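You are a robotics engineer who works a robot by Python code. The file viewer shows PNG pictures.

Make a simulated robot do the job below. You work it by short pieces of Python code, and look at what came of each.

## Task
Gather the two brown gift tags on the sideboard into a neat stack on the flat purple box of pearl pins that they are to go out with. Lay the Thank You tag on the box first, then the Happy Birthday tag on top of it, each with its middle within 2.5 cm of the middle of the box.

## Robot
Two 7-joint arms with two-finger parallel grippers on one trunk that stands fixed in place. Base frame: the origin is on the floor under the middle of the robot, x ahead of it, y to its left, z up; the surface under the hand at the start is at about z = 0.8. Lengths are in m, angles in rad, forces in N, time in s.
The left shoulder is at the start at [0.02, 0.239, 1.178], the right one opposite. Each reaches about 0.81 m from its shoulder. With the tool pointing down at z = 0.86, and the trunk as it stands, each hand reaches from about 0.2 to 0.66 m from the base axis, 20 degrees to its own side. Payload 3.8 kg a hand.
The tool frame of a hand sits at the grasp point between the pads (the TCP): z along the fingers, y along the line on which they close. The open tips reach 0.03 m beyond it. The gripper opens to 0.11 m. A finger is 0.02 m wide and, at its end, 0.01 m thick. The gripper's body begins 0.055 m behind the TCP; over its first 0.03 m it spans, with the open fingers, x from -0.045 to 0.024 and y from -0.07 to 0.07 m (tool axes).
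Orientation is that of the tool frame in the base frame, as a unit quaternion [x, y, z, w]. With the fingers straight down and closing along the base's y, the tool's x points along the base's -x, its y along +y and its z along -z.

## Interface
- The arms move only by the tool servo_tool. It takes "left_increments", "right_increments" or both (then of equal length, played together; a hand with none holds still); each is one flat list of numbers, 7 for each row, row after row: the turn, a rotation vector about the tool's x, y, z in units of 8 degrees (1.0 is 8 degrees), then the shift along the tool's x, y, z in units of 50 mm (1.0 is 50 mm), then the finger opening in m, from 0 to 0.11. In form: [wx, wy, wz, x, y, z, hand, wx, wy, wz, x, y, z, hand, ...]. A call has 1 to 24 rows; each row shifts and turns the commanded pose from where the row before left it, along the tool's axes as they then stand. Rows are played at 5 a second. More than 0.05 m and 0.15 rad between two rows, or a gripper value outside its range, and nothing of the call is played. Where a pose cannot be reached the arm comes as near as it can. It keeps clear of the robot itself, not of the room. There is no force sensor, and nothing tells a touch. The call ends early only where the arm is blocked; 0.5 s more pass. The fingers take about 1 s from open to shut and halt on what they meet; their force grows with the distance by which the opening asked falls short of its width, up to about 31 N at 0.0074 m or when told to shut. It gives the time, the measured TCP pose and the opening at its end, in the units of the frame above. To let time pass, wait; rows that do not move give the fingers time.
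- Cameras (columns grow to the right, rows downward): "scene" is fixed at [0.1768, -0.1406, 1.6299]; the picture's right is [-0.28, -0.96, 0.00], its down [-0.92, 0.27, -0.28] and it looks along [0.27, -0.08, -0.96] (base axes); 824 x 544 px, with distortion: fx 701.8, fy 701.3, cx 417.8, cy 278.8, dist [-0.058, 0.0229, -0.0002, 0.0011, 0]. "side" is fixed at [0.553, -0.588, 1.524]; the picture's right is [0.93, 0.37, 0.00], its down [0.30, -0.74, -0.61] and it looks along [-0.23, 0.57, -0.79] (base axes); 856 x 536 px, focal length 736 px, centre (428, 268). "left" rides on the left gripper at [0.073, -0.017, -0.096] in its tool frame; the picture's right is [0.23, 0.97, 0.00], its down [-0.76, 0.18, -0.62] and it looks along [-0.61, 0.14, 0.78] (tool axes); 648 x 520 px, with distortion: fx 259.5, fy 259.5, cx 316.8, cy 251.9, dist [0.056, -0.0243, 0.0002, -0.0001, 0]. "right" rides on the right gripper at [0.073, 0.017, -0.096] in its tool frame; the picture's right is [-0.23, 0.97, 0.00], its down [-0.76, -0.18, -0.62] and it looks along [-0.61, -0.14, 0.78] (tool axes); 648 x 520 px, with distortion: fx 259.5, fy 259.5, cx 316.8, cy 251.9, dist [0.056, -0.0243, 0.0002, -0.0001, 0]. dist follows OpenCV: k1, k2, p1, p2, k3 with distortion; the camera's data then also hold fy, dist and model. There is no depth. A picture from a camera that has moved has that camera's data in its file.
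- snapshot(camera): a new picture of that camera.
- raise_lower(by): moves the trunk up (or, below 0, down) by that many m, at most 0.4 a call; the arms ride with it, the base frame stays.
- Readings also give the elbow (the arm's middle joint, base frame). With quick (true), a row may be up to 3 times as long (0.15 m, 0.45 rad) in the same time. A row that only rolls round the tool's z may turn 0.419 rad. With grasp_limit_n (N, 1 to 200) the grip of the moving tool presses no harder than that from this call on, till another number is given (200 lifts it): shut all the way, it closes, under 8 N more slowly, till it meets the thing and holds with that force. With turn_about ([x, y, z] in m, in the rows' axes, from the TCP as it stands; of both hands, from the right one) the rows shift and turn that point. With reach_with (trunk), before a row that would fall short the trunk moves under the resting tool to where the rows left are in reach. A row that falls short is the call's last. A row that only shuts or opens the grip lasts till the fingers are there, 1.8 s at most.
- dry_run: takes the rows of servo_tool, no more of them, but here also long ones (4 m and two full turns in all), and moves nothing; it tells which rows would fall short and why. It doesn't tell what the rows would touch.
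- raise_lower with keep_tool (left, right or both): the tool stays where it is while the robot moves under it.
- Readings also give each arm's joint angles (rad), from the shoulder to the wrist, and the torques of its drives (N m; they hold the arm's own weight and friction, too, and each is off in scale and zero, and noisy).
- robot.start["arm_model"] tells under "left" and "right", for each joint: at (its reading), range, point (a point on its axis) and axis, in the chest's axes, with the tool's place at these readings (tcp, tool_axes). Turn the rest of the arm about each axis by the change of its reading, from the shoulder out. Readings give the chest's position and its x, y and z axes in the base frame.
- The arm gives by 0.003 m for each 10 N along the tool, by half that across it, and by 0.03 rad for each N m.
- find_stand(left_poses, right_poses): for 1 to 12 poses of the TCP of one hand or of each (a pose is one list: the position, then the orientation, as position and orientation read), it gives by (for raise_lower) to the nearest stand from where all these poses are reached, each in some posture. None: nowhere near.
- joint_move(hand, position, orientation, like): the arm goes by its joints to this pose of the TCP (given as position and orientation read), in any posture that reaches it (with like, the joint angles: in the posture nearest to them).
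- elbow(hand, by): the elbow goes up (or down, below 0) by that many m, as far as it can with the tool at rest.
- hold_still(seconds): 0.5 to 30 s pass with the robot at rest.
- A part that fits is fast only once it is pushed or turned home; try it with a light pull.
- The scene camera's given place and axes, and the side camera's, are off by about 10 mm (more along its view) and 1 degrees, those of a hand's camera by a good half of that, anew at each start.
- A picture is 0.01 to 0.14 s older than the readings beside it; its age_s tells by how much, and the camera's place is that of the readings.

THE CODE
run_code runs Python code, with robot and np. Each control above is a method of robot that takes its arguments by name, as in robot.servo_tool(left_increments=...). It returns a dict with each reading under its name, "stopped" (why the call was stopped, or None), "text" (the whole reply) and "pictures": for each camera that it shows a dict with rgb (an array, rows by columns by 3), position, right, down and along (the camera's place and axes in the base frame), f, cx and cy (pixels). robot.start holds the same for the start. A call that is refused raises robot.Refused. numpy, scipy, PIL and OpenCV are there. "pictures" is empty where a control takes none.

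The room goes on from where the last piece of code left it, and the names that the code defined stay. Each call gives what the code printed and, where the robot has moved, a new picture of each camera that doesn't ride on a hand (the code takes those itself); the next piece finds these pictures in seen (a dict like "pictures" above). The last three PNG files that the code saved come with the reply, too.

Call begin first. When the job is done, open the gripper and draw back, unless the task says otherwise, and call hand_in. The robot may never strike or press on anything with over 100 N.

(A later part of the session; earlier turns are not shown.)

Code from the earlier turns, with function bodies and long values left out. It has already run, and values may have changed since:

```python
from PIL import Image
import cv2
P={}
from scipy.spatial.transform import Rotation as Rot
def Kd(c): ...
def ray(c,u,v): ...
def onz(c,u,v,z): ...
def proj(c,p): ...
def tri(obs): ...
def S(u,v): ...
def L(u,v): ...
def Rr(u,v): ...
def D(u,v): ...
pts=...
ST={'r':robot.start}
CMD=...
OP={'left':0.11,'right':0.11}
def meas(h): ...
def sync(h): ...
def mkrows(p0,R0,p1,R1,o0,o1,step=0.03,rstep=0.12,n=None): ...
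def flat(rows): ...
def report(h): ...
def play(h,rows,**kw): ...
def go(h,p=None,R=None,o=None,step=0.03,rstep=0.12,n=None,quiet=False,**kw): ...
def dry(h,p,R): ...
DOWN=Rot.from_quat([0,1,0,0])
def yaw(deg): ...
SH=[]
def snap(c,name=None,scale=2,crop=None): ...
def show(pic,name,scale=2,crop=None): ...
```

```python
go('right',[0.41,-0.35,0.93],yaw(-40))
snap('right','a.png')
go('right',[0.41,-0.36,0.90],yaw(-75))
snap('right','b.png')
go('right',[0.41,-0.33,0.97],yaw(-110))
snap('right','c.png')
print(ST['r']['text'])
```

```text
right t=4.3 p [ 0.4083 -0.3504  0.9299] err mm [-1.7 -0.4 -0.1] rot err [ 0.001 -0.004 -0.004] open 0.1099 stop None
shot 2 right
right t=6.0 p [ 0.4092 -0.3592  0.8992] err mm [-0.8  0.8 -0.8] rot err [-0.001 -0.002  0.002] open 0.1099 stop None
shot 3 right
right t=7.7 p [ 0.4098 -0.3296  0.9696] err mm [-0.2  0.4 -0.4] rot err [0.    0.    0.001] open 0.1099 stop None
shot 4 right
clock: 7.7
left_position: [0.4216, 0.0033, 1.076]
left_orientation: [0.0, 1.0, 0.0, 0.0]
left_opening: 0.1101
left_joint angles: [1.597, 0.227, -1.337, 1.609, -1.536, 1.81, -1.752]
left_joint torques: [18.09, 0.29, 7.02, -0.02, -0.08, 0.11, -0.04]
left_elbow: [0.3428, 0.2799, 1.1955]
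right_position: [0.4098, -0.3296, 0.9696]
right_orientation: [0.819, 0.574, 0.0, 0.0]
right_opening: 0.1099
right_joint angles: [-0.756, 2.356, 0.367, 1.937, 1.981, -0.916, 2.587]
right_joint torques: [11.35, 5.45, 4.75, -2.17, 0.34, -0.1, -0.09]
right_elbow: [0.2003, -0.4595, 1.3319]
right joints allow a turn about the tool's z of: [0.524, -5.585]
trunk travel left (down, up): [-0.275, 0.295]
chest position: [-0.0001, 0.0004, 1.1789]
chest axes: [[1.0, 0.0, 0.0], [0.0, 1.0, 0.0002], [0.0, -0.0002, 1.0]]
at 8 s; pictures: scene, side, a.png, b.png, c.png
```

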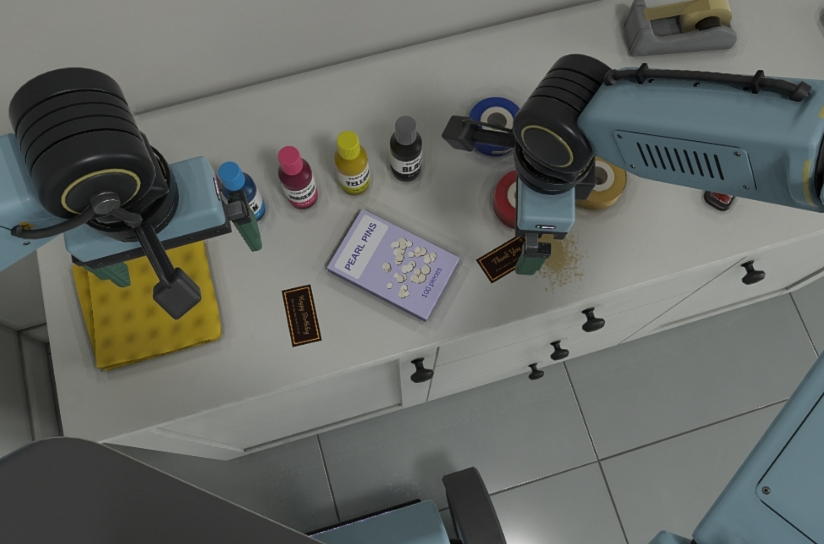

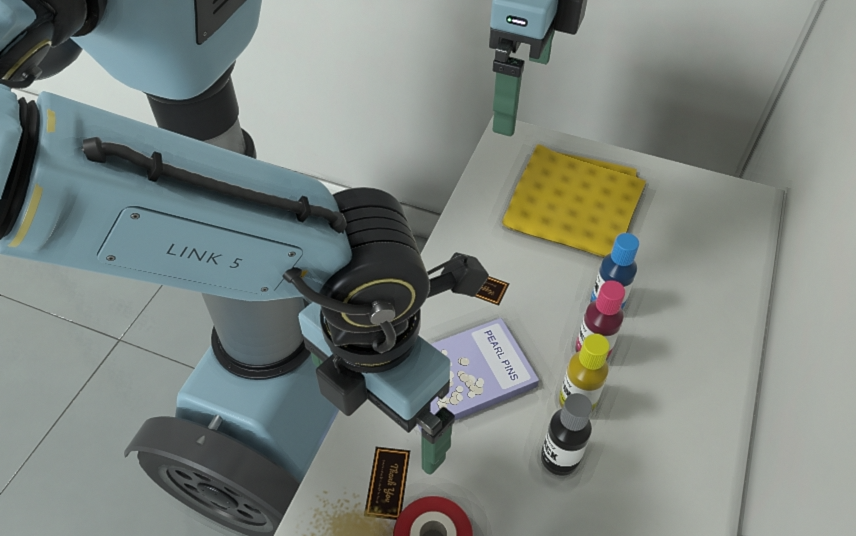

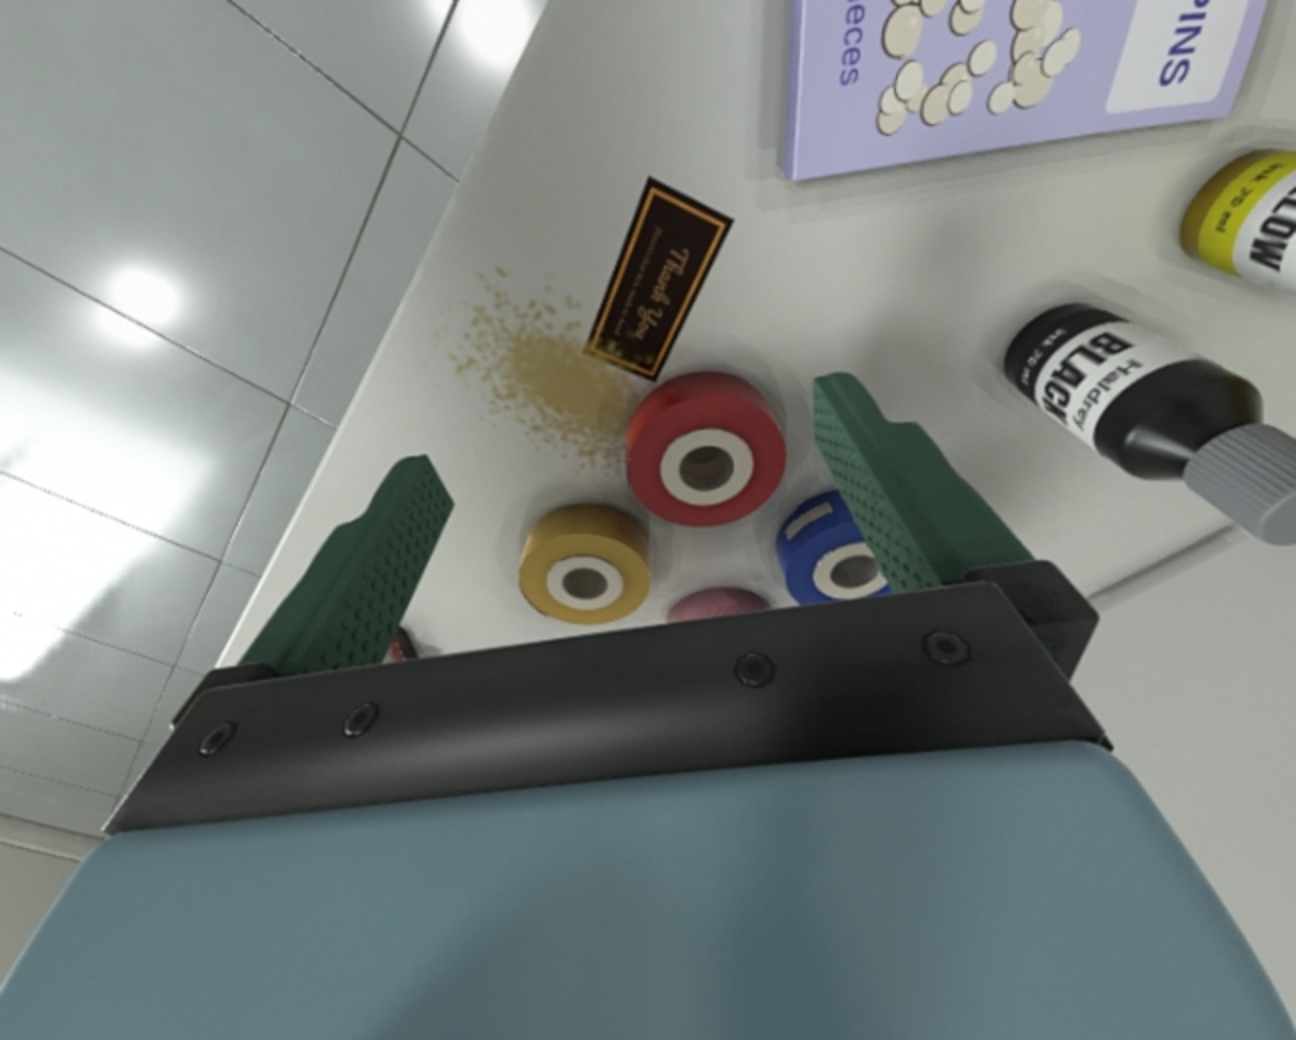

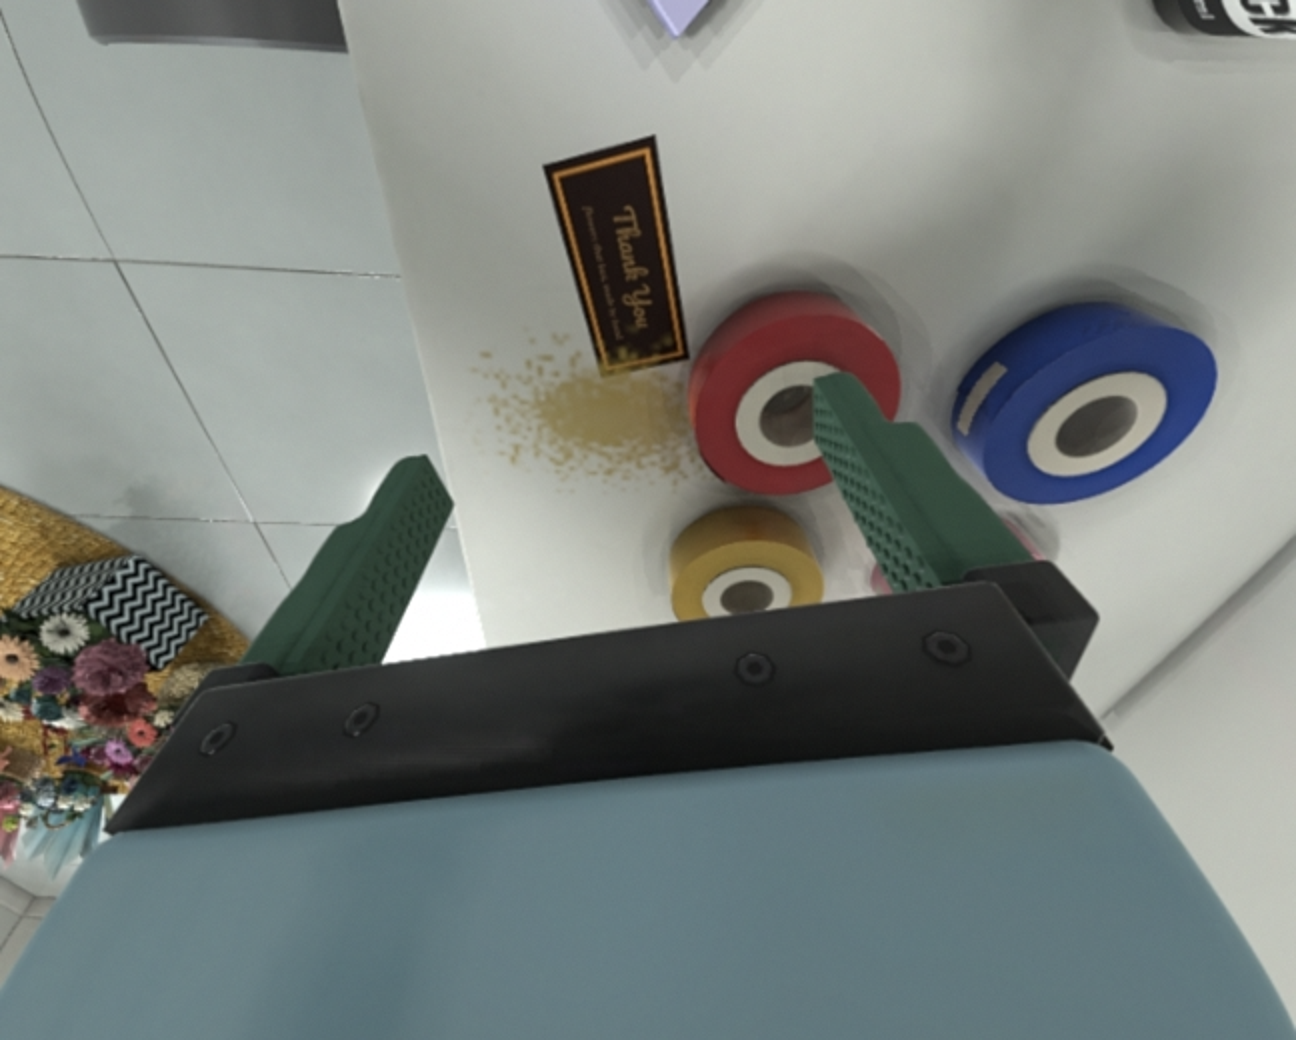

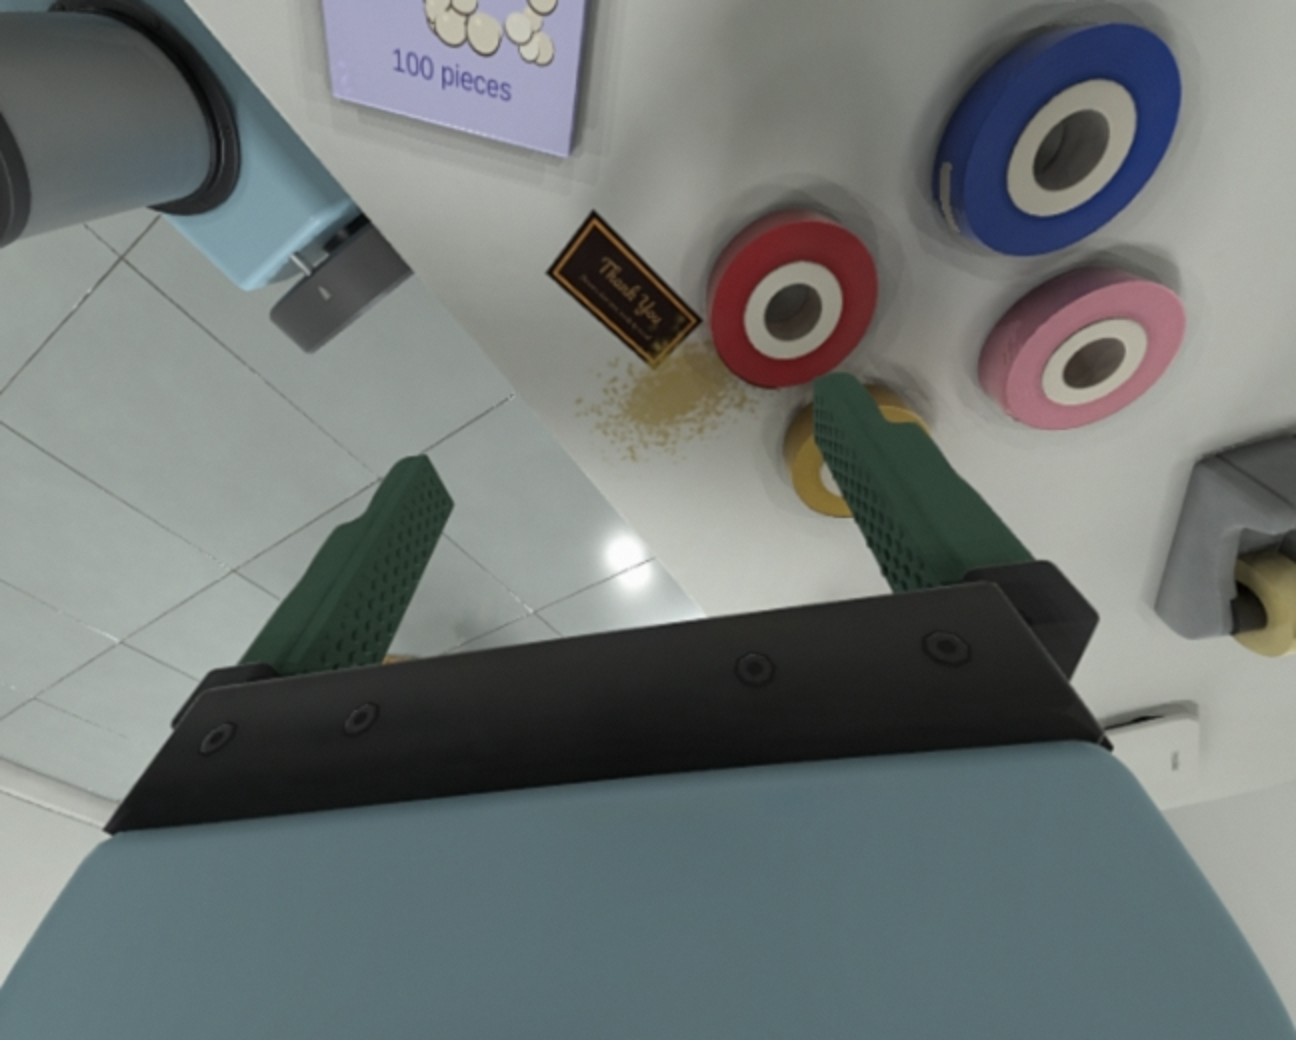

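```python
from scipy.optimize import least_squares
P['right']['tp']=np.array(robot.start['right_position']);P['right']['tR']=Rot.from_quat(robot.start['right_orientation']);P['right']['cam']='right'
P['left']['tp']=np.array(robot.start['left_position']);P['left']['tR']=Rot.from_quat(robot.start['left_orientation']);P['left']['cam']='left'
def h2(u,v): return ((u+.5)/2-.5,(v+.5)/2-.5)
OBS=[(P['right'],{'TY1':(851,191),'TY2':(745,248),'TY3':(727,194),'TY4':(838,130),'B1':(1030,307),'B2':(891,187),'B3':(1024,29),'B4':(1163,186),'HB1':(1256,146),'HB2':(1197,154),'HB3':(1242,11)}),
(SH[0],{'TY1':(681,266),'TY2':(565,329),'TY3':(529,269),'TY4':(652,197),'B1':(911,401),'B2':(727,270),'B3':(860,76),'B4':(1060,266),'HB1':(1185,209),'HB2':(1105,222),'HB3':(1164,34),'HB4':(1249,25)}),
(SH[1],{'TY1':(661,296),'TY2':(514,374),'TY3':(461,298),'TY4':(619,204),'B1':(960,466),'B2':(722,303),'B3':(913,33),'B4':(1171,296),'HB2':(1226,241)}),
(SH[2],{'TY1':(734,220),'TY2':(655,381),'TY3':(583,353),'TY4':(650,176),'B1':(1227,117),'B2':(794,180)}),
(SH[3],{'TY1':(655,135),'TY2':(689,359),'TY3':(601,377),'TY4':(543,166),'B2':(676,37)}),
(SH[4],{'TY1':(594,209),'TY2':(703,321),'TY3':(654,369),'TY4':(546,272),'B2':(568,156),'B3':(334,97)})]
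def corr(pic,x):
    # x: rotvec (camera axes), shift (camera axes)
    M=np.array([pic['right'],pic['down'],pic['along']]).T
    U,_,Vt=np.linalg.svd(M);M=U@Vt
    M2=M@Rot.from_rotvec(x[:3]).as_matrix()
    q=dict(pic);q['position']=np.array(pic['position'])+M@x[3:6];q['right'],q['down'],q['along']=M2.T
    return q
names=sorted({k for _,o in OBS for k in o})
X0=np.array([tri([(p,*h2(*o[k])) for p,o in OBS if k in o])[0] if sum(k in o for _,o in OBS)>1 else [0.375,-0.045,0.8] for k in names])
def res(x):
    X=dict(zip(names,x[6:].reshape(-1,3)));r=[]
    for p,o in OBS:
        q=corr(p,x[:6])
        for k,uv in o.items(): r+=list(proj(q,X[k])[0]-h2(*uv))
    r+=list(x[:3]/0.01*0.5)+list(x[3:6]/0.005*0.5)
    zt=[X[k][2] for k in names if k[0]!='B'];r+=list((np.array(zt)-np.mean(zt))*2000)
    zt=[X[k][2] for k in names if k[0]=='B'];r+=list((np.array(zt)-np.mean(zt))*2000)
    return np.array(r)
s=least_squares(res,np.r_[np.zeros(6),X0.ravel()])
CAL={'right':s.x[:6]};print(CAL,np.sqrt(np.mean(s.fun**2)))
X=dict(zip(names,s.x[6:].reshape(-1,3)))
for k in names: print(k,X[k])
for t in ['TY','HB','B']:
    c=np.array([X[t+str(i)] for i in (1,2,3,4)]);print(t,c.mean(0),[round(np.linalg.norm(c[i]-c[(i+1)%4]),4) for i in range(4)],[round(np.degrees(np.arctan2(*(c[(i+1)%4]-c[i])[1::-1])),1) for i in range(4)])
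zt=X['TY1'][2]
for p,uv in [(SH[0],(0,238)),(SH[0],(780,2)),(SH[1],(0,183)),(SH[1],(560,0)),(SH[2],(548,0)),(SH[2],(300,490)),(SH[3],(348,50)),(SH[3],(484,640)),(SH[4],(184,0)),(SH[4],(705,614))]:
    print(onz(corr(p,CAL['right']),*h2(*uv),zt))
show(SH[3],'a.png',8,(250,50,400,210))
```

```text
{'right': array([-0.001 ,  0.0138, -0.0128,  0.0012, -0.0047, -0.0091])} 0.886873929453273
B1 [ 0.5209 -0.1657  0.8125]
B2 [ 0.4202 -0.2668  0.8122]
B3 [ 0.3562 -0.2048  0.8122]
B4 [ 0.455  -0.1013  0.8123]
HB1 [ 0.4454 -0.0384  0.7981]
HB2 [ 0.4437 -0.0755  0.7981]
HB3 [ 0.3693 -0.0733  0.7981]
HB4 [ 0.371  -0.0355  0.7981]
TY1 [ 0.4169 -0.2889  0.7981]
TY2 [ 0.436  -0.3603  0.7981]
TY3 [ 0.4007 -0.3697  0.7981]
TY4 [ 0.3816 -0.2984  0.7982]
TY [ 0.4088 -0.3294  0.7981] [np.float64(0.0739), np.float64(0.0365), np.float64(0.0738), np.float64(0.0365)] [np.float64(-75.0), np.float64(-165.1), np.float64(105.0), np.float64(15.1)]
HB [ 0.4074 -0.0557  0.7981] [np.float64(0.0371), np.float64(0.0744), np.float64(0.0378), np.float64(0.0744)] [np.float64(-92.7), np.float64(178.3), np.float64(87.4), np.float64(-2.2)]
B [ 0.4381 -0.1847  0.8123] [np.float64(0.1427), np.float64(0.0891), np.float64(0.1431), np.float64(0.0921)] [np.float64(-134.9), np.float64(135.9), np.float64(46.3), np.float64(-44.3)]
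[ 0.3311 -0.6299  0.7981]
[ 0.3259 -0.233   0.7981]
[ 0.3292 -0.515   0.7981]
[ 0.3263 -0.3046  0.7981]
[ 0.3276 -0.2809  0.7981]
[ 0.3224 -0.5288  0.7981]
[ 0.3263 -0.2742  0.7981]
[ 0.3293 -0.5489  0.7981]
[ 0.3273 -0.1527  0.7981]
[ 0.3304 -0.5721  0.7981]
at 8 s; pictures: a.png
```

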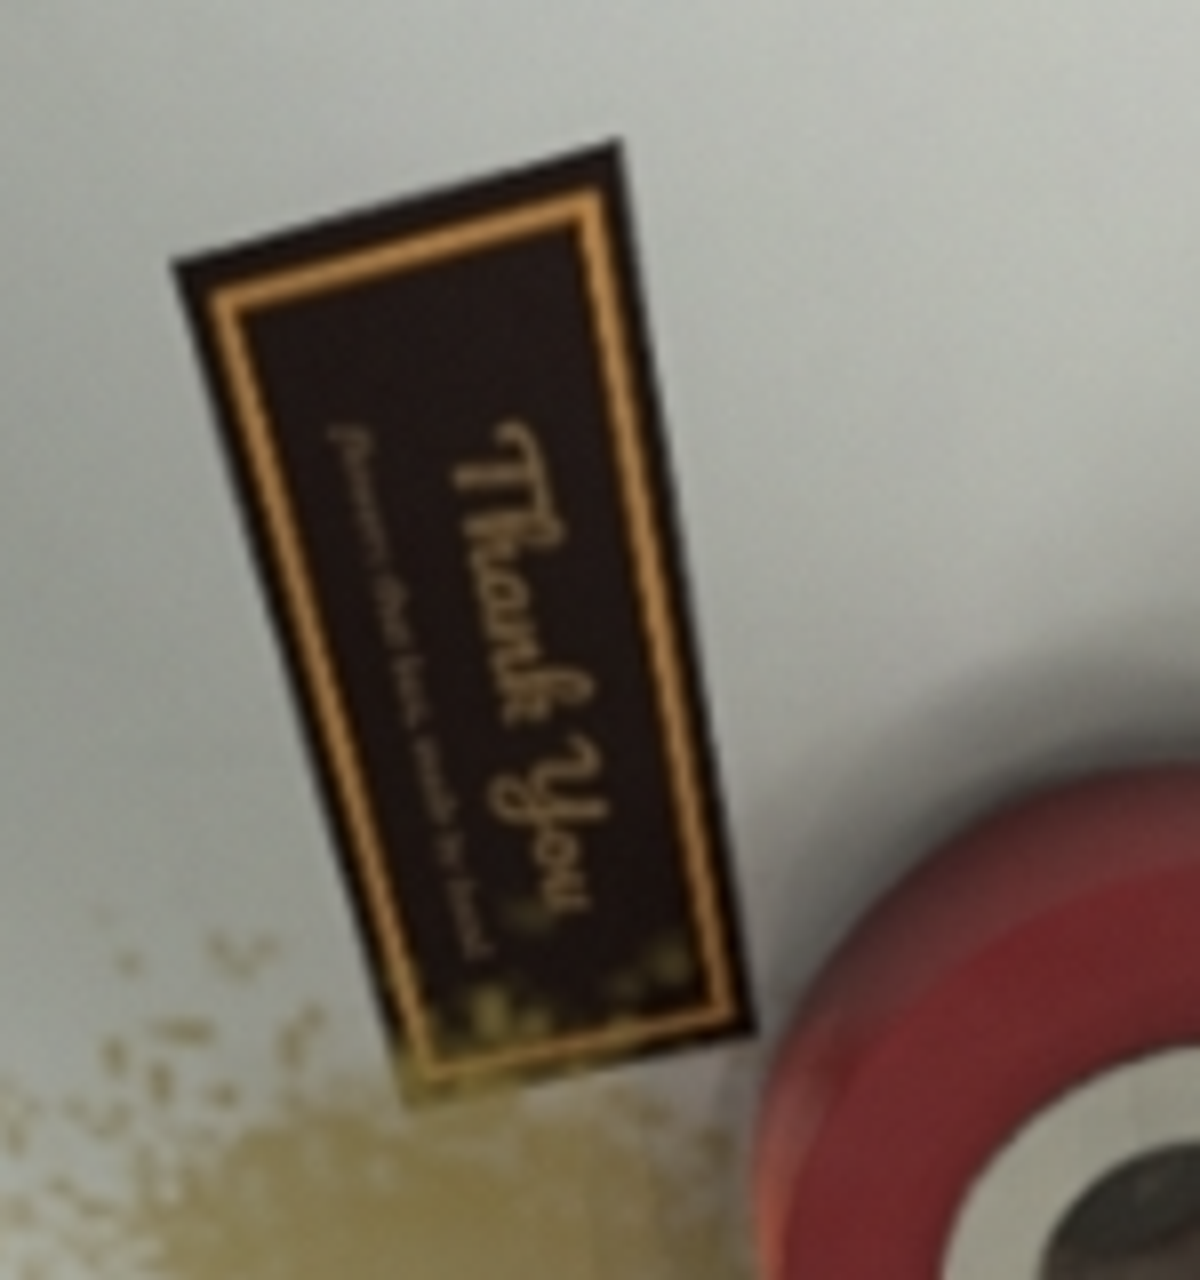

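```python
def C(p): return corr(p,CAL[p['cam']]) if p['cam'] in CAL else p
print(np.round(s.fun[:98].reshape(-1,2),1).tolist())
rc,e=tri([(C(SH[2]),*h2(706,467)),(C(SH[4]),*h2(793,310)),(C(SH[1]),*h2(512,479)),(C(SH[0]),*h2(564,412))]);print('red roll top',rc,e)
print(np.linalg.norm(onz(C(SH[1]),*h2(512,540),rc[2])-rc),np.linalg.norm(onz(C(SH[2]),*h2(706,526),rc[2])-rc))
go('right',[0.4088,-0.3285,0.90],yaw(-75),0.054)
go('right',[0.4088,-0.3285,0.85],step=0.015)
snap('right','a.png');
```

```text
[[0.5, -0.7], [-0.0, -0.3], [-0.1, -0.3], [0.7, -0.8], [-0.7, 2.2], [2.1, 1.5], [1.0, -0.4], [0.9, 0.1], [0.8, -0.6], [0.4, -0.2], [1.0, -1.0], [-0.8, 0.5], [-1.0, 0.3], [-1.1, -0.0], [-1.1, -0.3], [-0.8, 2.4], [-1.1, 0.7], [-0.8, 0.2], [0.1, -0.1], [-0.6, 0.5], [-0.2, 0.6], [-0.6, 0.7], [0.0, -0.0], [1.0, -0.5], [0.3, -0.6], [0.6, -0.3], [1.1, -0.4], [-1.1, 0.3], [0.2, -0.2], [0.1, 0.2], [-0.6, -0.0], [-0.1, -0.4], [-0.9, -0.4], [0.2, 0.4], [0.2, 0.2], [-1.4, 0.6], [-0.6, -3.1], [-2.2, -1.6], [2.0, 0.6], [1.2, 0.1], [1.4, -0.1], [2.2, -0.2], [2.4, 0.1], [-1.2, 0.4], [-1.3, 0.1], [-1.3, 0.4], [-1.0, 0.2], [-1.4, 1.2], [-0.1, 0.1]]
red roll top [ 0.4763 -0.371   0.8214] [0.0009, 0.0008, 0.0013, 0.0016]
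0.03992858926565539 0.03869474974713628
right t=9.2 p [ 0.4083 -0.328   0.9015] err mm [-0.5  0.5  1.5] rot err [-0.005  0.004 -0.004] open 0.054 stop None
right t=10.4 p [ 0.4083 -0.3281  0.8491] err mm [-0.5  0.4 -0.9] rot err [-0.002  0.007 -0.002] open 0.054 stop None
shot 5 right
at 10 s; pictures: scene, side, a.png
```

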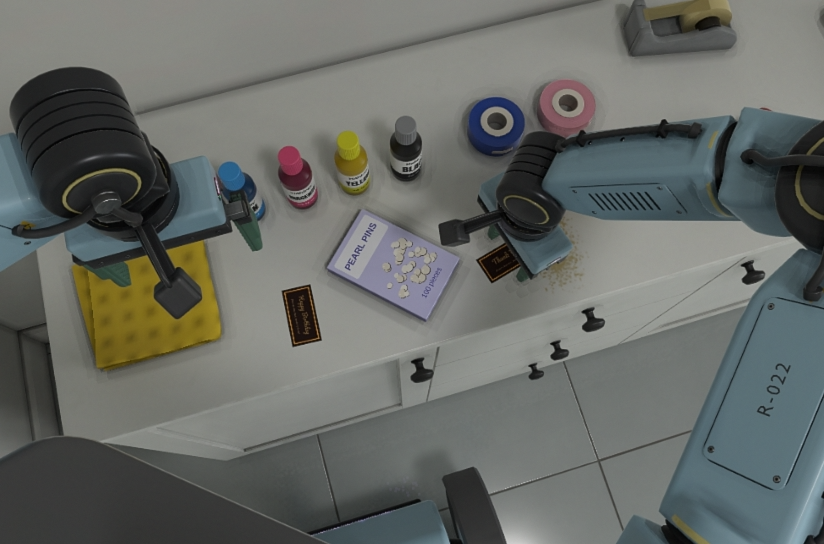

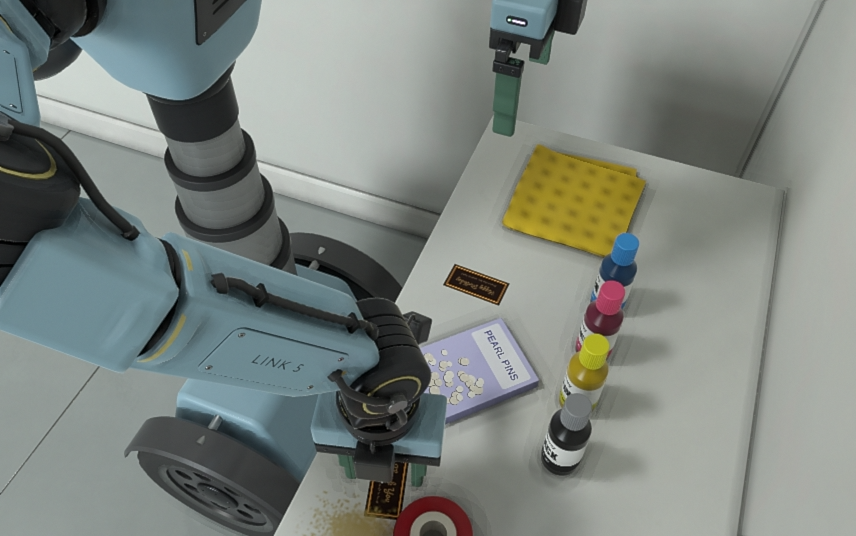

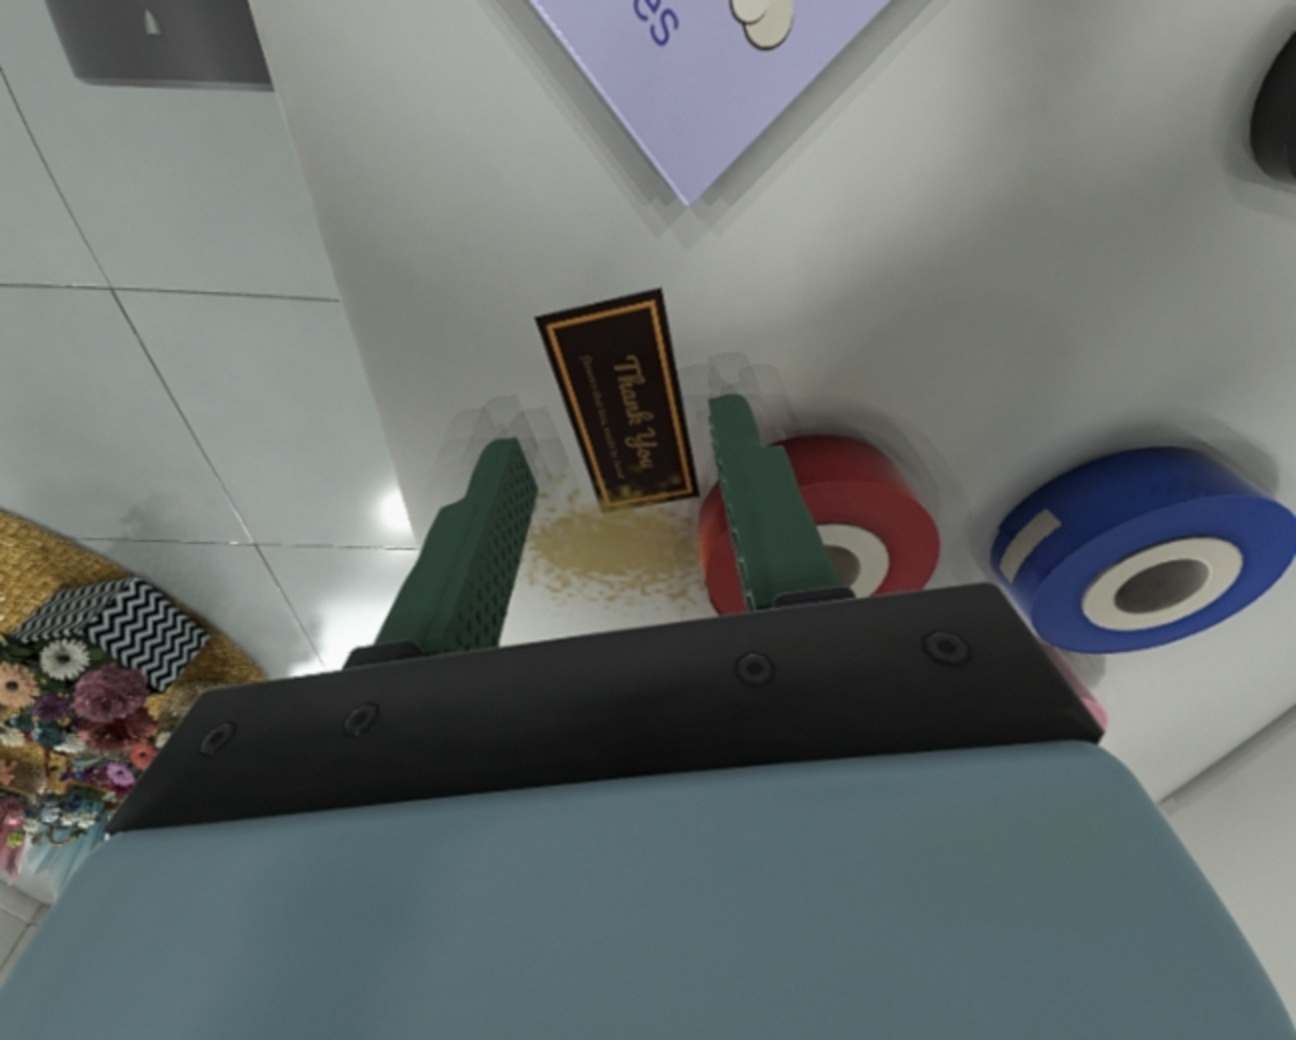

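```python
def tq(h): return np.array(ST['r'][h+'_joint torques'])
go('right',[0.4088,-0.3285,0.838],o=0.048,step=0.006)
print(tq('right'))
for z in [0.836,0.834,0.832,0.831,0.830,0.829,0.828,0.827]:
    go('right',[0.4088,-0.3285,z]); print('   ',tq('right'))
    if meas('right')[0][2]-z>0.0013: break
snap('right','a.png',4,(200,120,440,320));
```

```text
right t=11.1 p [ 0.4091 -0.3288  0.8371] err mm [ 0.3 -0.3 -0.9] rot err [ 0.006  0.001 -0.004] open 0.0479 stop None
[12.51  2.82  3.85 -1.1   0.2  -0.06 -0.08]
right t=11.7 p [ 0.4084 -0.328   0.8351] err mm [-0.4  0.5 -0.9] rot err [ 0.006  0.001 -0.005] open 0.0479 stop None
    [12.81  3.63  4.03 -1.05  0.23 -0.1   0.  ]
right t=12.2 p [ 0.4089 -0.3288  0.8333] err mm [ 0.1 -0.3 -0.7] rot err [ 0.006  0.001 -0.004] open 0.0479 stop None
    [12.92  3.54  4.11 -0.96  0.24 -0.09  0.  ]
right t=12.8 p [ 0.4081 -0.3289  0.8322] err mm [-0.7 -0.4  0.2] rot err [ 0.006  0.001 -0.004] open 0.0479 stop None
    [12.81  3.55  3.99 -0.96  0.23 -0.08  0.  ]
right t=13.3 p [ 0.4087 -0.3284  0.8307] err mm [-0.1  0.1 -0.3] rot err [ 0.006  0.001 -0.004] open 0.0479 stop None
    [13.    3.58  4.01 -0.96  0.23 -0.08  0.  ]
right t=14.0 p [ 0.4087 -0.3289  0.8304] err mm [-0.1 -0.4  0.4] rot err [ 0.006  0.001 -0.004] open 0.0479 stop None
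    [12.25  3.45  3.91 -1.28  0.29 -0.19 -0.1 ]
right t=14.4 p [ 0.4089 -0.3288  0.8303] err mm [ 0.1 -0.3  1.3] rot err [ 0.003  0.    -0.004] open 0.0478 stop None
    [11.91  3.54  3.74 -1.07  0.28  0.01 -0.04]
shot 6 right
at 14 s; pictures: scene, side, a.png
```

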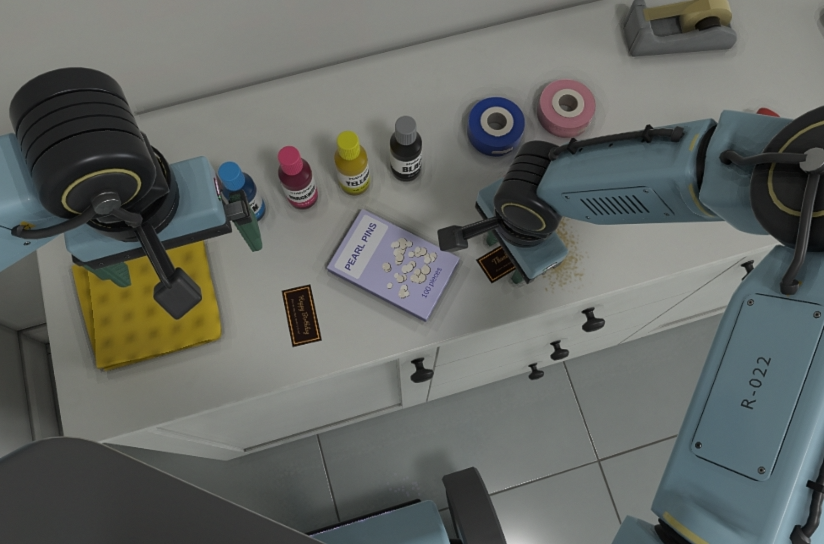

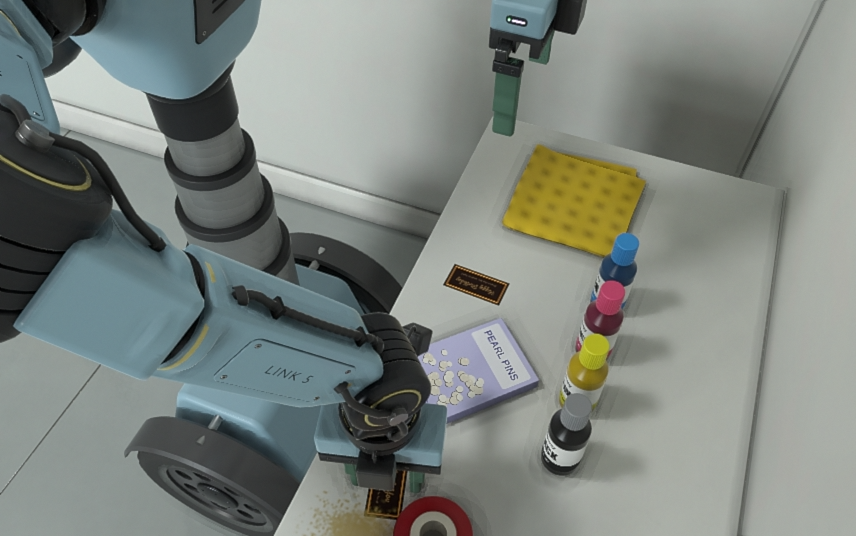

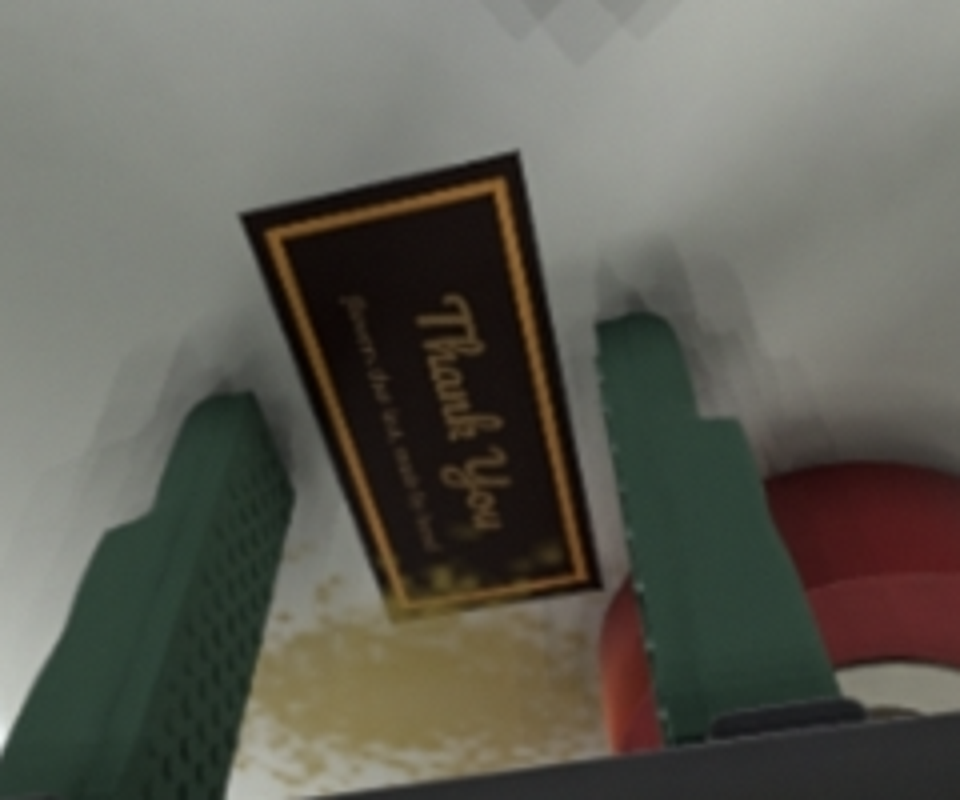

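```python
go('right',o=0.041,grasp_limit_n=4)
snap('right','a.png',4,(200,120,440,320))
go('right',o=0.032,grasp_limit_n=4); print(tq('right'))
ST['r']=robot.hold_still(seconds=1.0); report('right')
snap('right','b.png',4,(200,120,440,320));
```

```text
right t=15.0 p [ 0.409  -0.3286  0.8303] err mm [ 0.2 -0.1  1.3] rot err [ 0.001  0.002 -0.004] open 0.0424 stop None
shot 7 right
right t=15.8 p [ 0.4088 -0.3287  0.8303] err mm [ 0.  -0.2  1.3] rot err [-0.002  0.001 -0.004] open 0.0371 stop None
[12.12  1.98  2.89 -1.07  0.22 -0.31 -0.09]
right t=16.8 p [ 0.4088 -0.3287  0.8303] err mm [ 0.  -0.2  1.3] rot err [ 0.001  0.002 -0.004] open 0.0371 stop None
shot 8 right
at 17 s; pictures: scene, side, a.png, b.png
```

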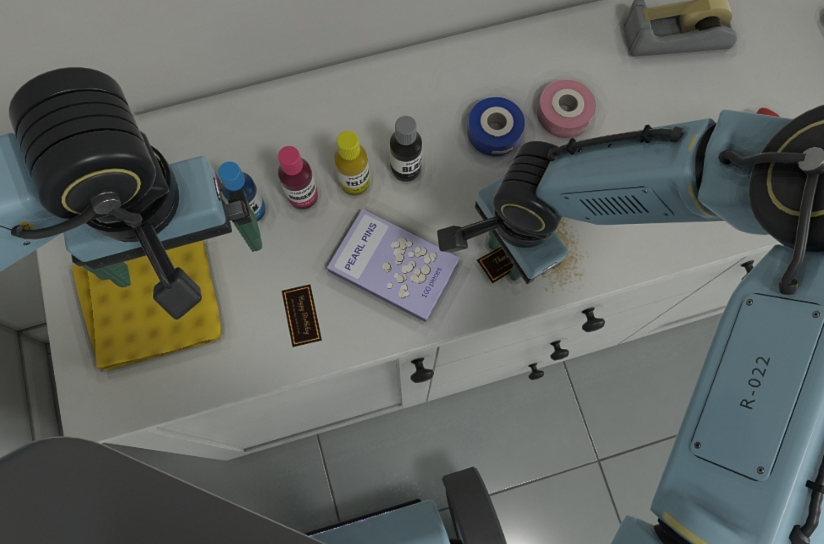

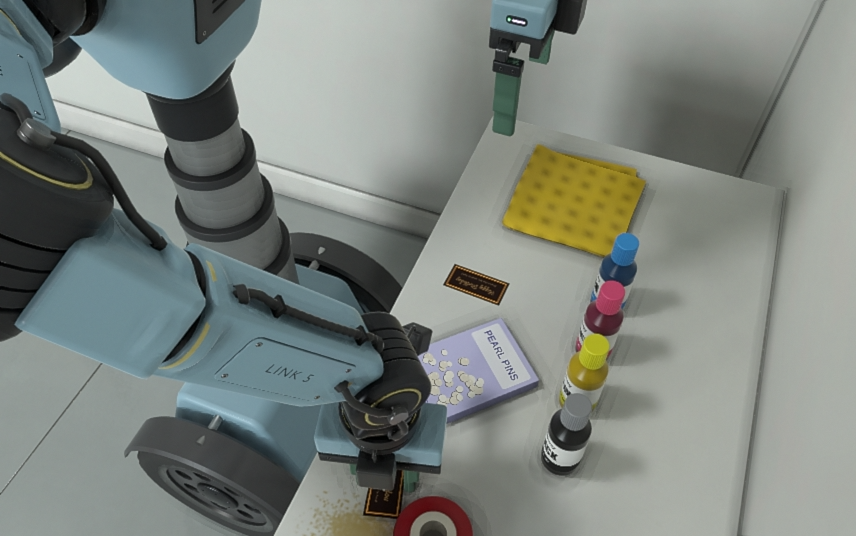

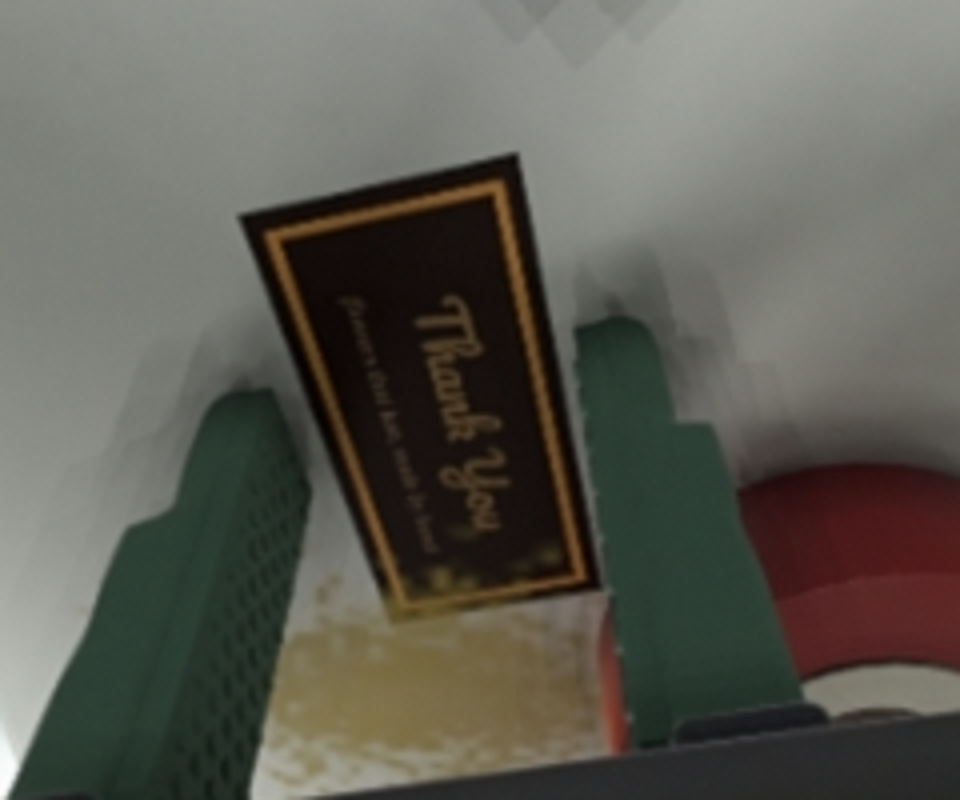

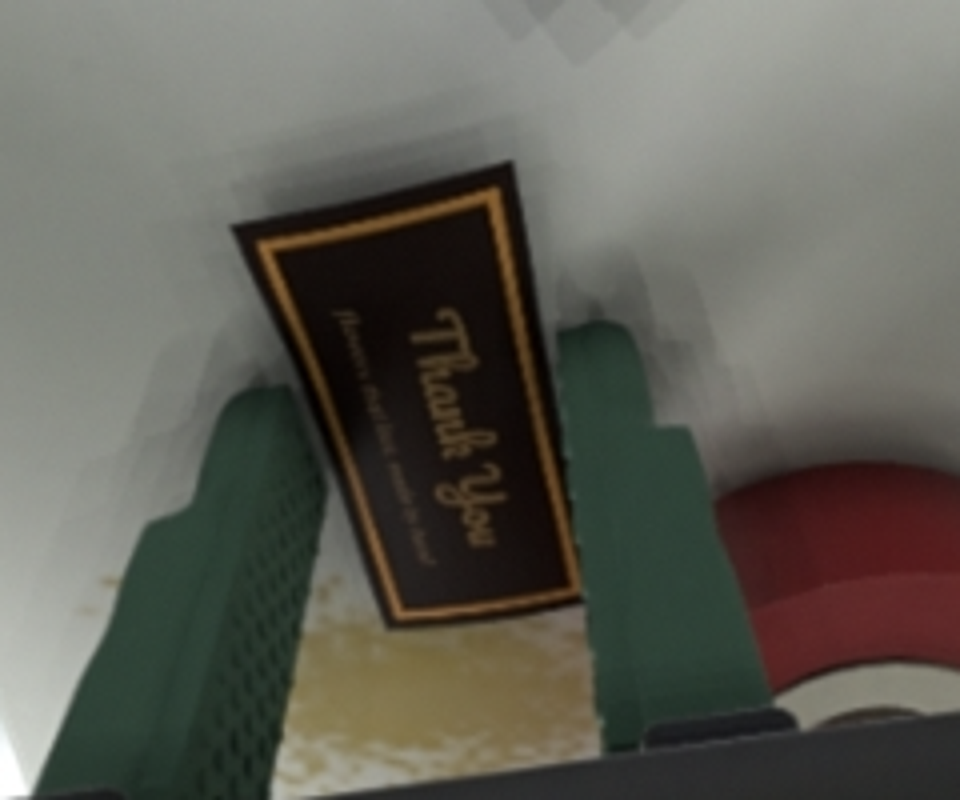

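```python
OP['right']=0.0351
go('right',[0.4088,-0.3285,0.834],step=0.002,grasp_limit_n=3)
snap('right','a.png',4,(200,120,440,320))
go('right',[0.4088,-0.3285,0.846],step=0.004)
snap('right','b.png',4,(200,120,440,320));
```

```text
right t=17.8 p [ 0.4094 -0.3289  0.8341] err mm [ 0.6 -0.4  0.1] rot err [-0.002  0.001 -0.004] open 0.0371 stop None
shot 9 right
right t=18.8 p [ 0.4083 -0.3289  0.8462] err mm [-0.5 -0.4  0.2] rot err [ 0.001  0.002 -0.004] open 0.0371 stop None
shot 10 right
at 19 s; pictures: scene, side, a.png, b.png
```

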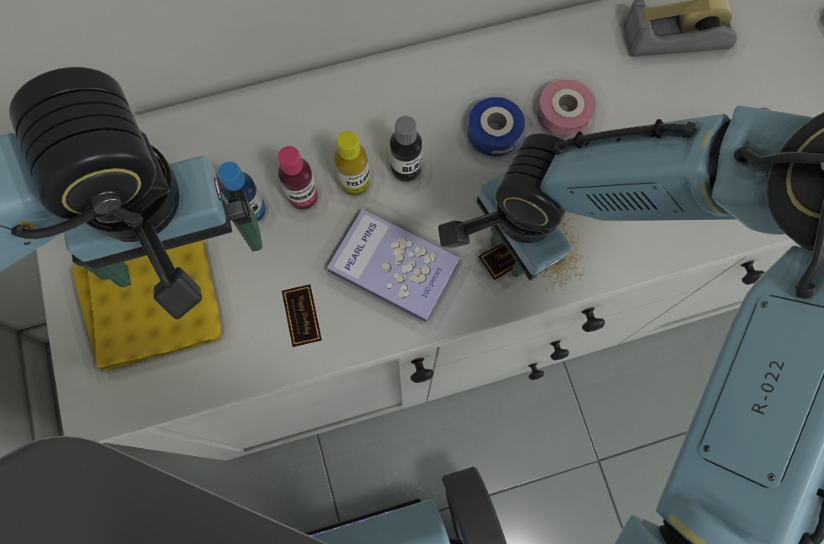

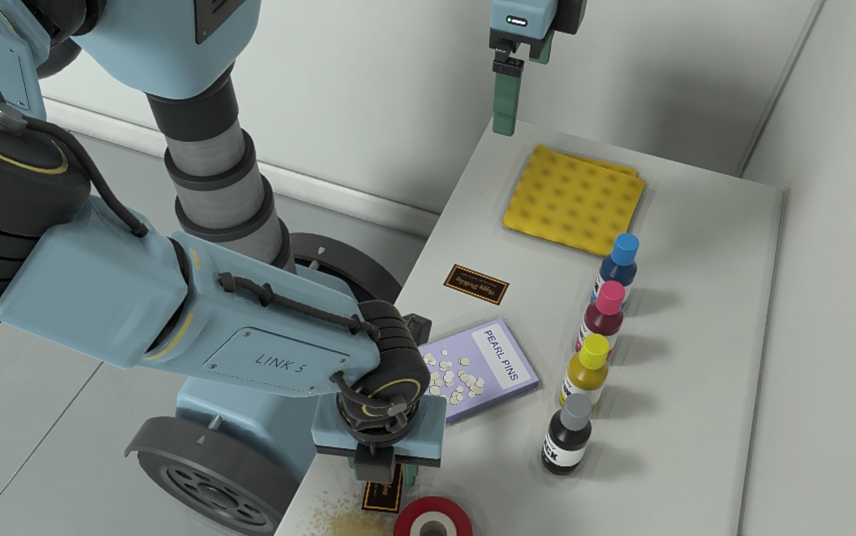

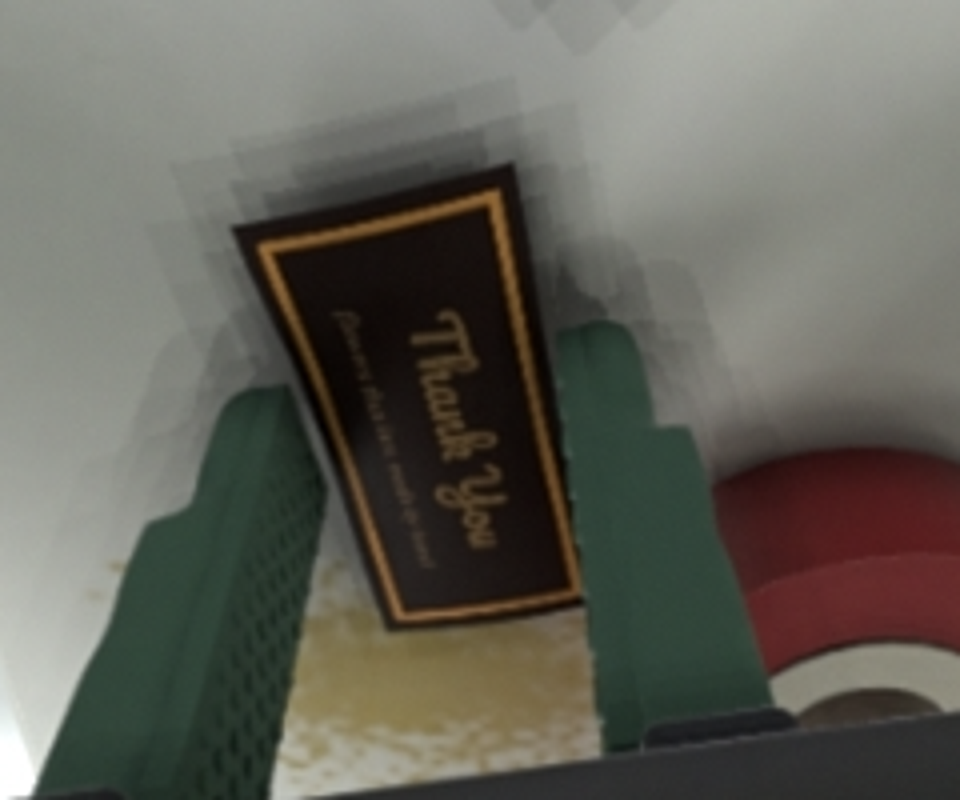

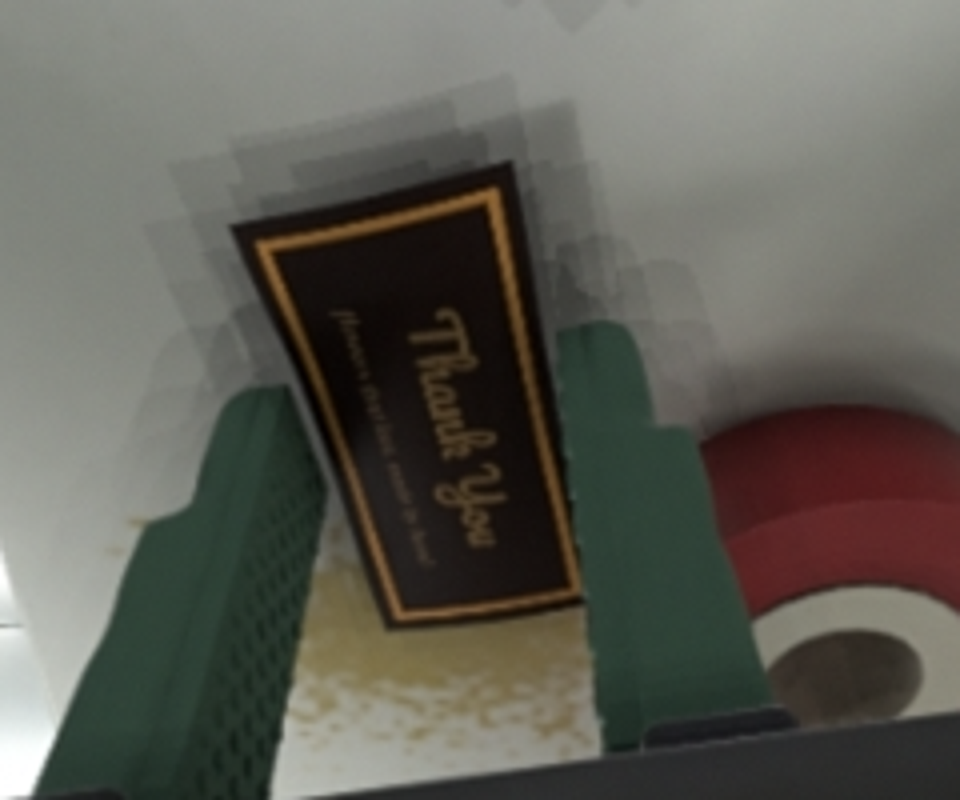

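```python
go('right',[0.4088,-0.3285,0.872],step=0.007)
go('right',[0.4381,-0.1847,0.872],yaw(-44.5),step=0.012,rstep=0.06)
snap('right','a.png');print(ST['r']['text'])
```

```text
right t=19.9 p [ 0.4065 -0.3286  0.8712] err mm [-2.3 -0.1 -0.8] rot err [-0.002  0.001 -0.004] open 0.0371 stop None
right t=22.0 p [ 0.4271 -0.2374  0.8726] err mm [-11.  -52.7   0.6] rot err [ 0.     0.    -0.193] open 0.0371 stop None
shot 11 right
clock: 22.0
left_position: [0.4216, 0.0033, 1.0762]
left_orientation: [0.0, 1.0, 0.0, 0.0]
left_opening: 0.1101
left_joint angles: [1.597, 0.225, -1.337, 1.609, -1.536, 1.81, -1.752]
left_joint torques: [17.63, 0.75, 7.4, 0.29, -0.04, 0.08, -0.03]
left_elbow: [0.3419, 0.2813, 1.1924]
right_position: [0.4271, -0.2374, 0.8726]
right_orientation: [0.466, 0.885, 0.0, 0.0]
right_opening: 0.0371
right_joint angles: [-1.159, 2.56, 0.592, 1.838, 1.789, -0.789, 1.96]
right_joint torques: [13.89, 1.79, 4.59, -0.96, 0.28, -0.13, 0.0]
right_elbow: [0.2863, -0.4024, 1.2665]
right hand out of reach, approached as far as the arm can: row 9 (row 9: joint 1, 2 at its end (1 is at the shoulder); short by 0.008 m and 0.017 rad)
right joints allow a turn about the tool's z of: [1.047, -4.887]
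trunk travel left (down, up): [-0.275, 0.295]
chest position: [0.0006, 0.0003, 1.1784]
chest axes: [[1.0, 0.0, 0.0001], [0.0, 1.0, 0.0001], [-0.0001, -0.0001, 1.0]]
at 22 s; pictures: scene, side, a.png
```

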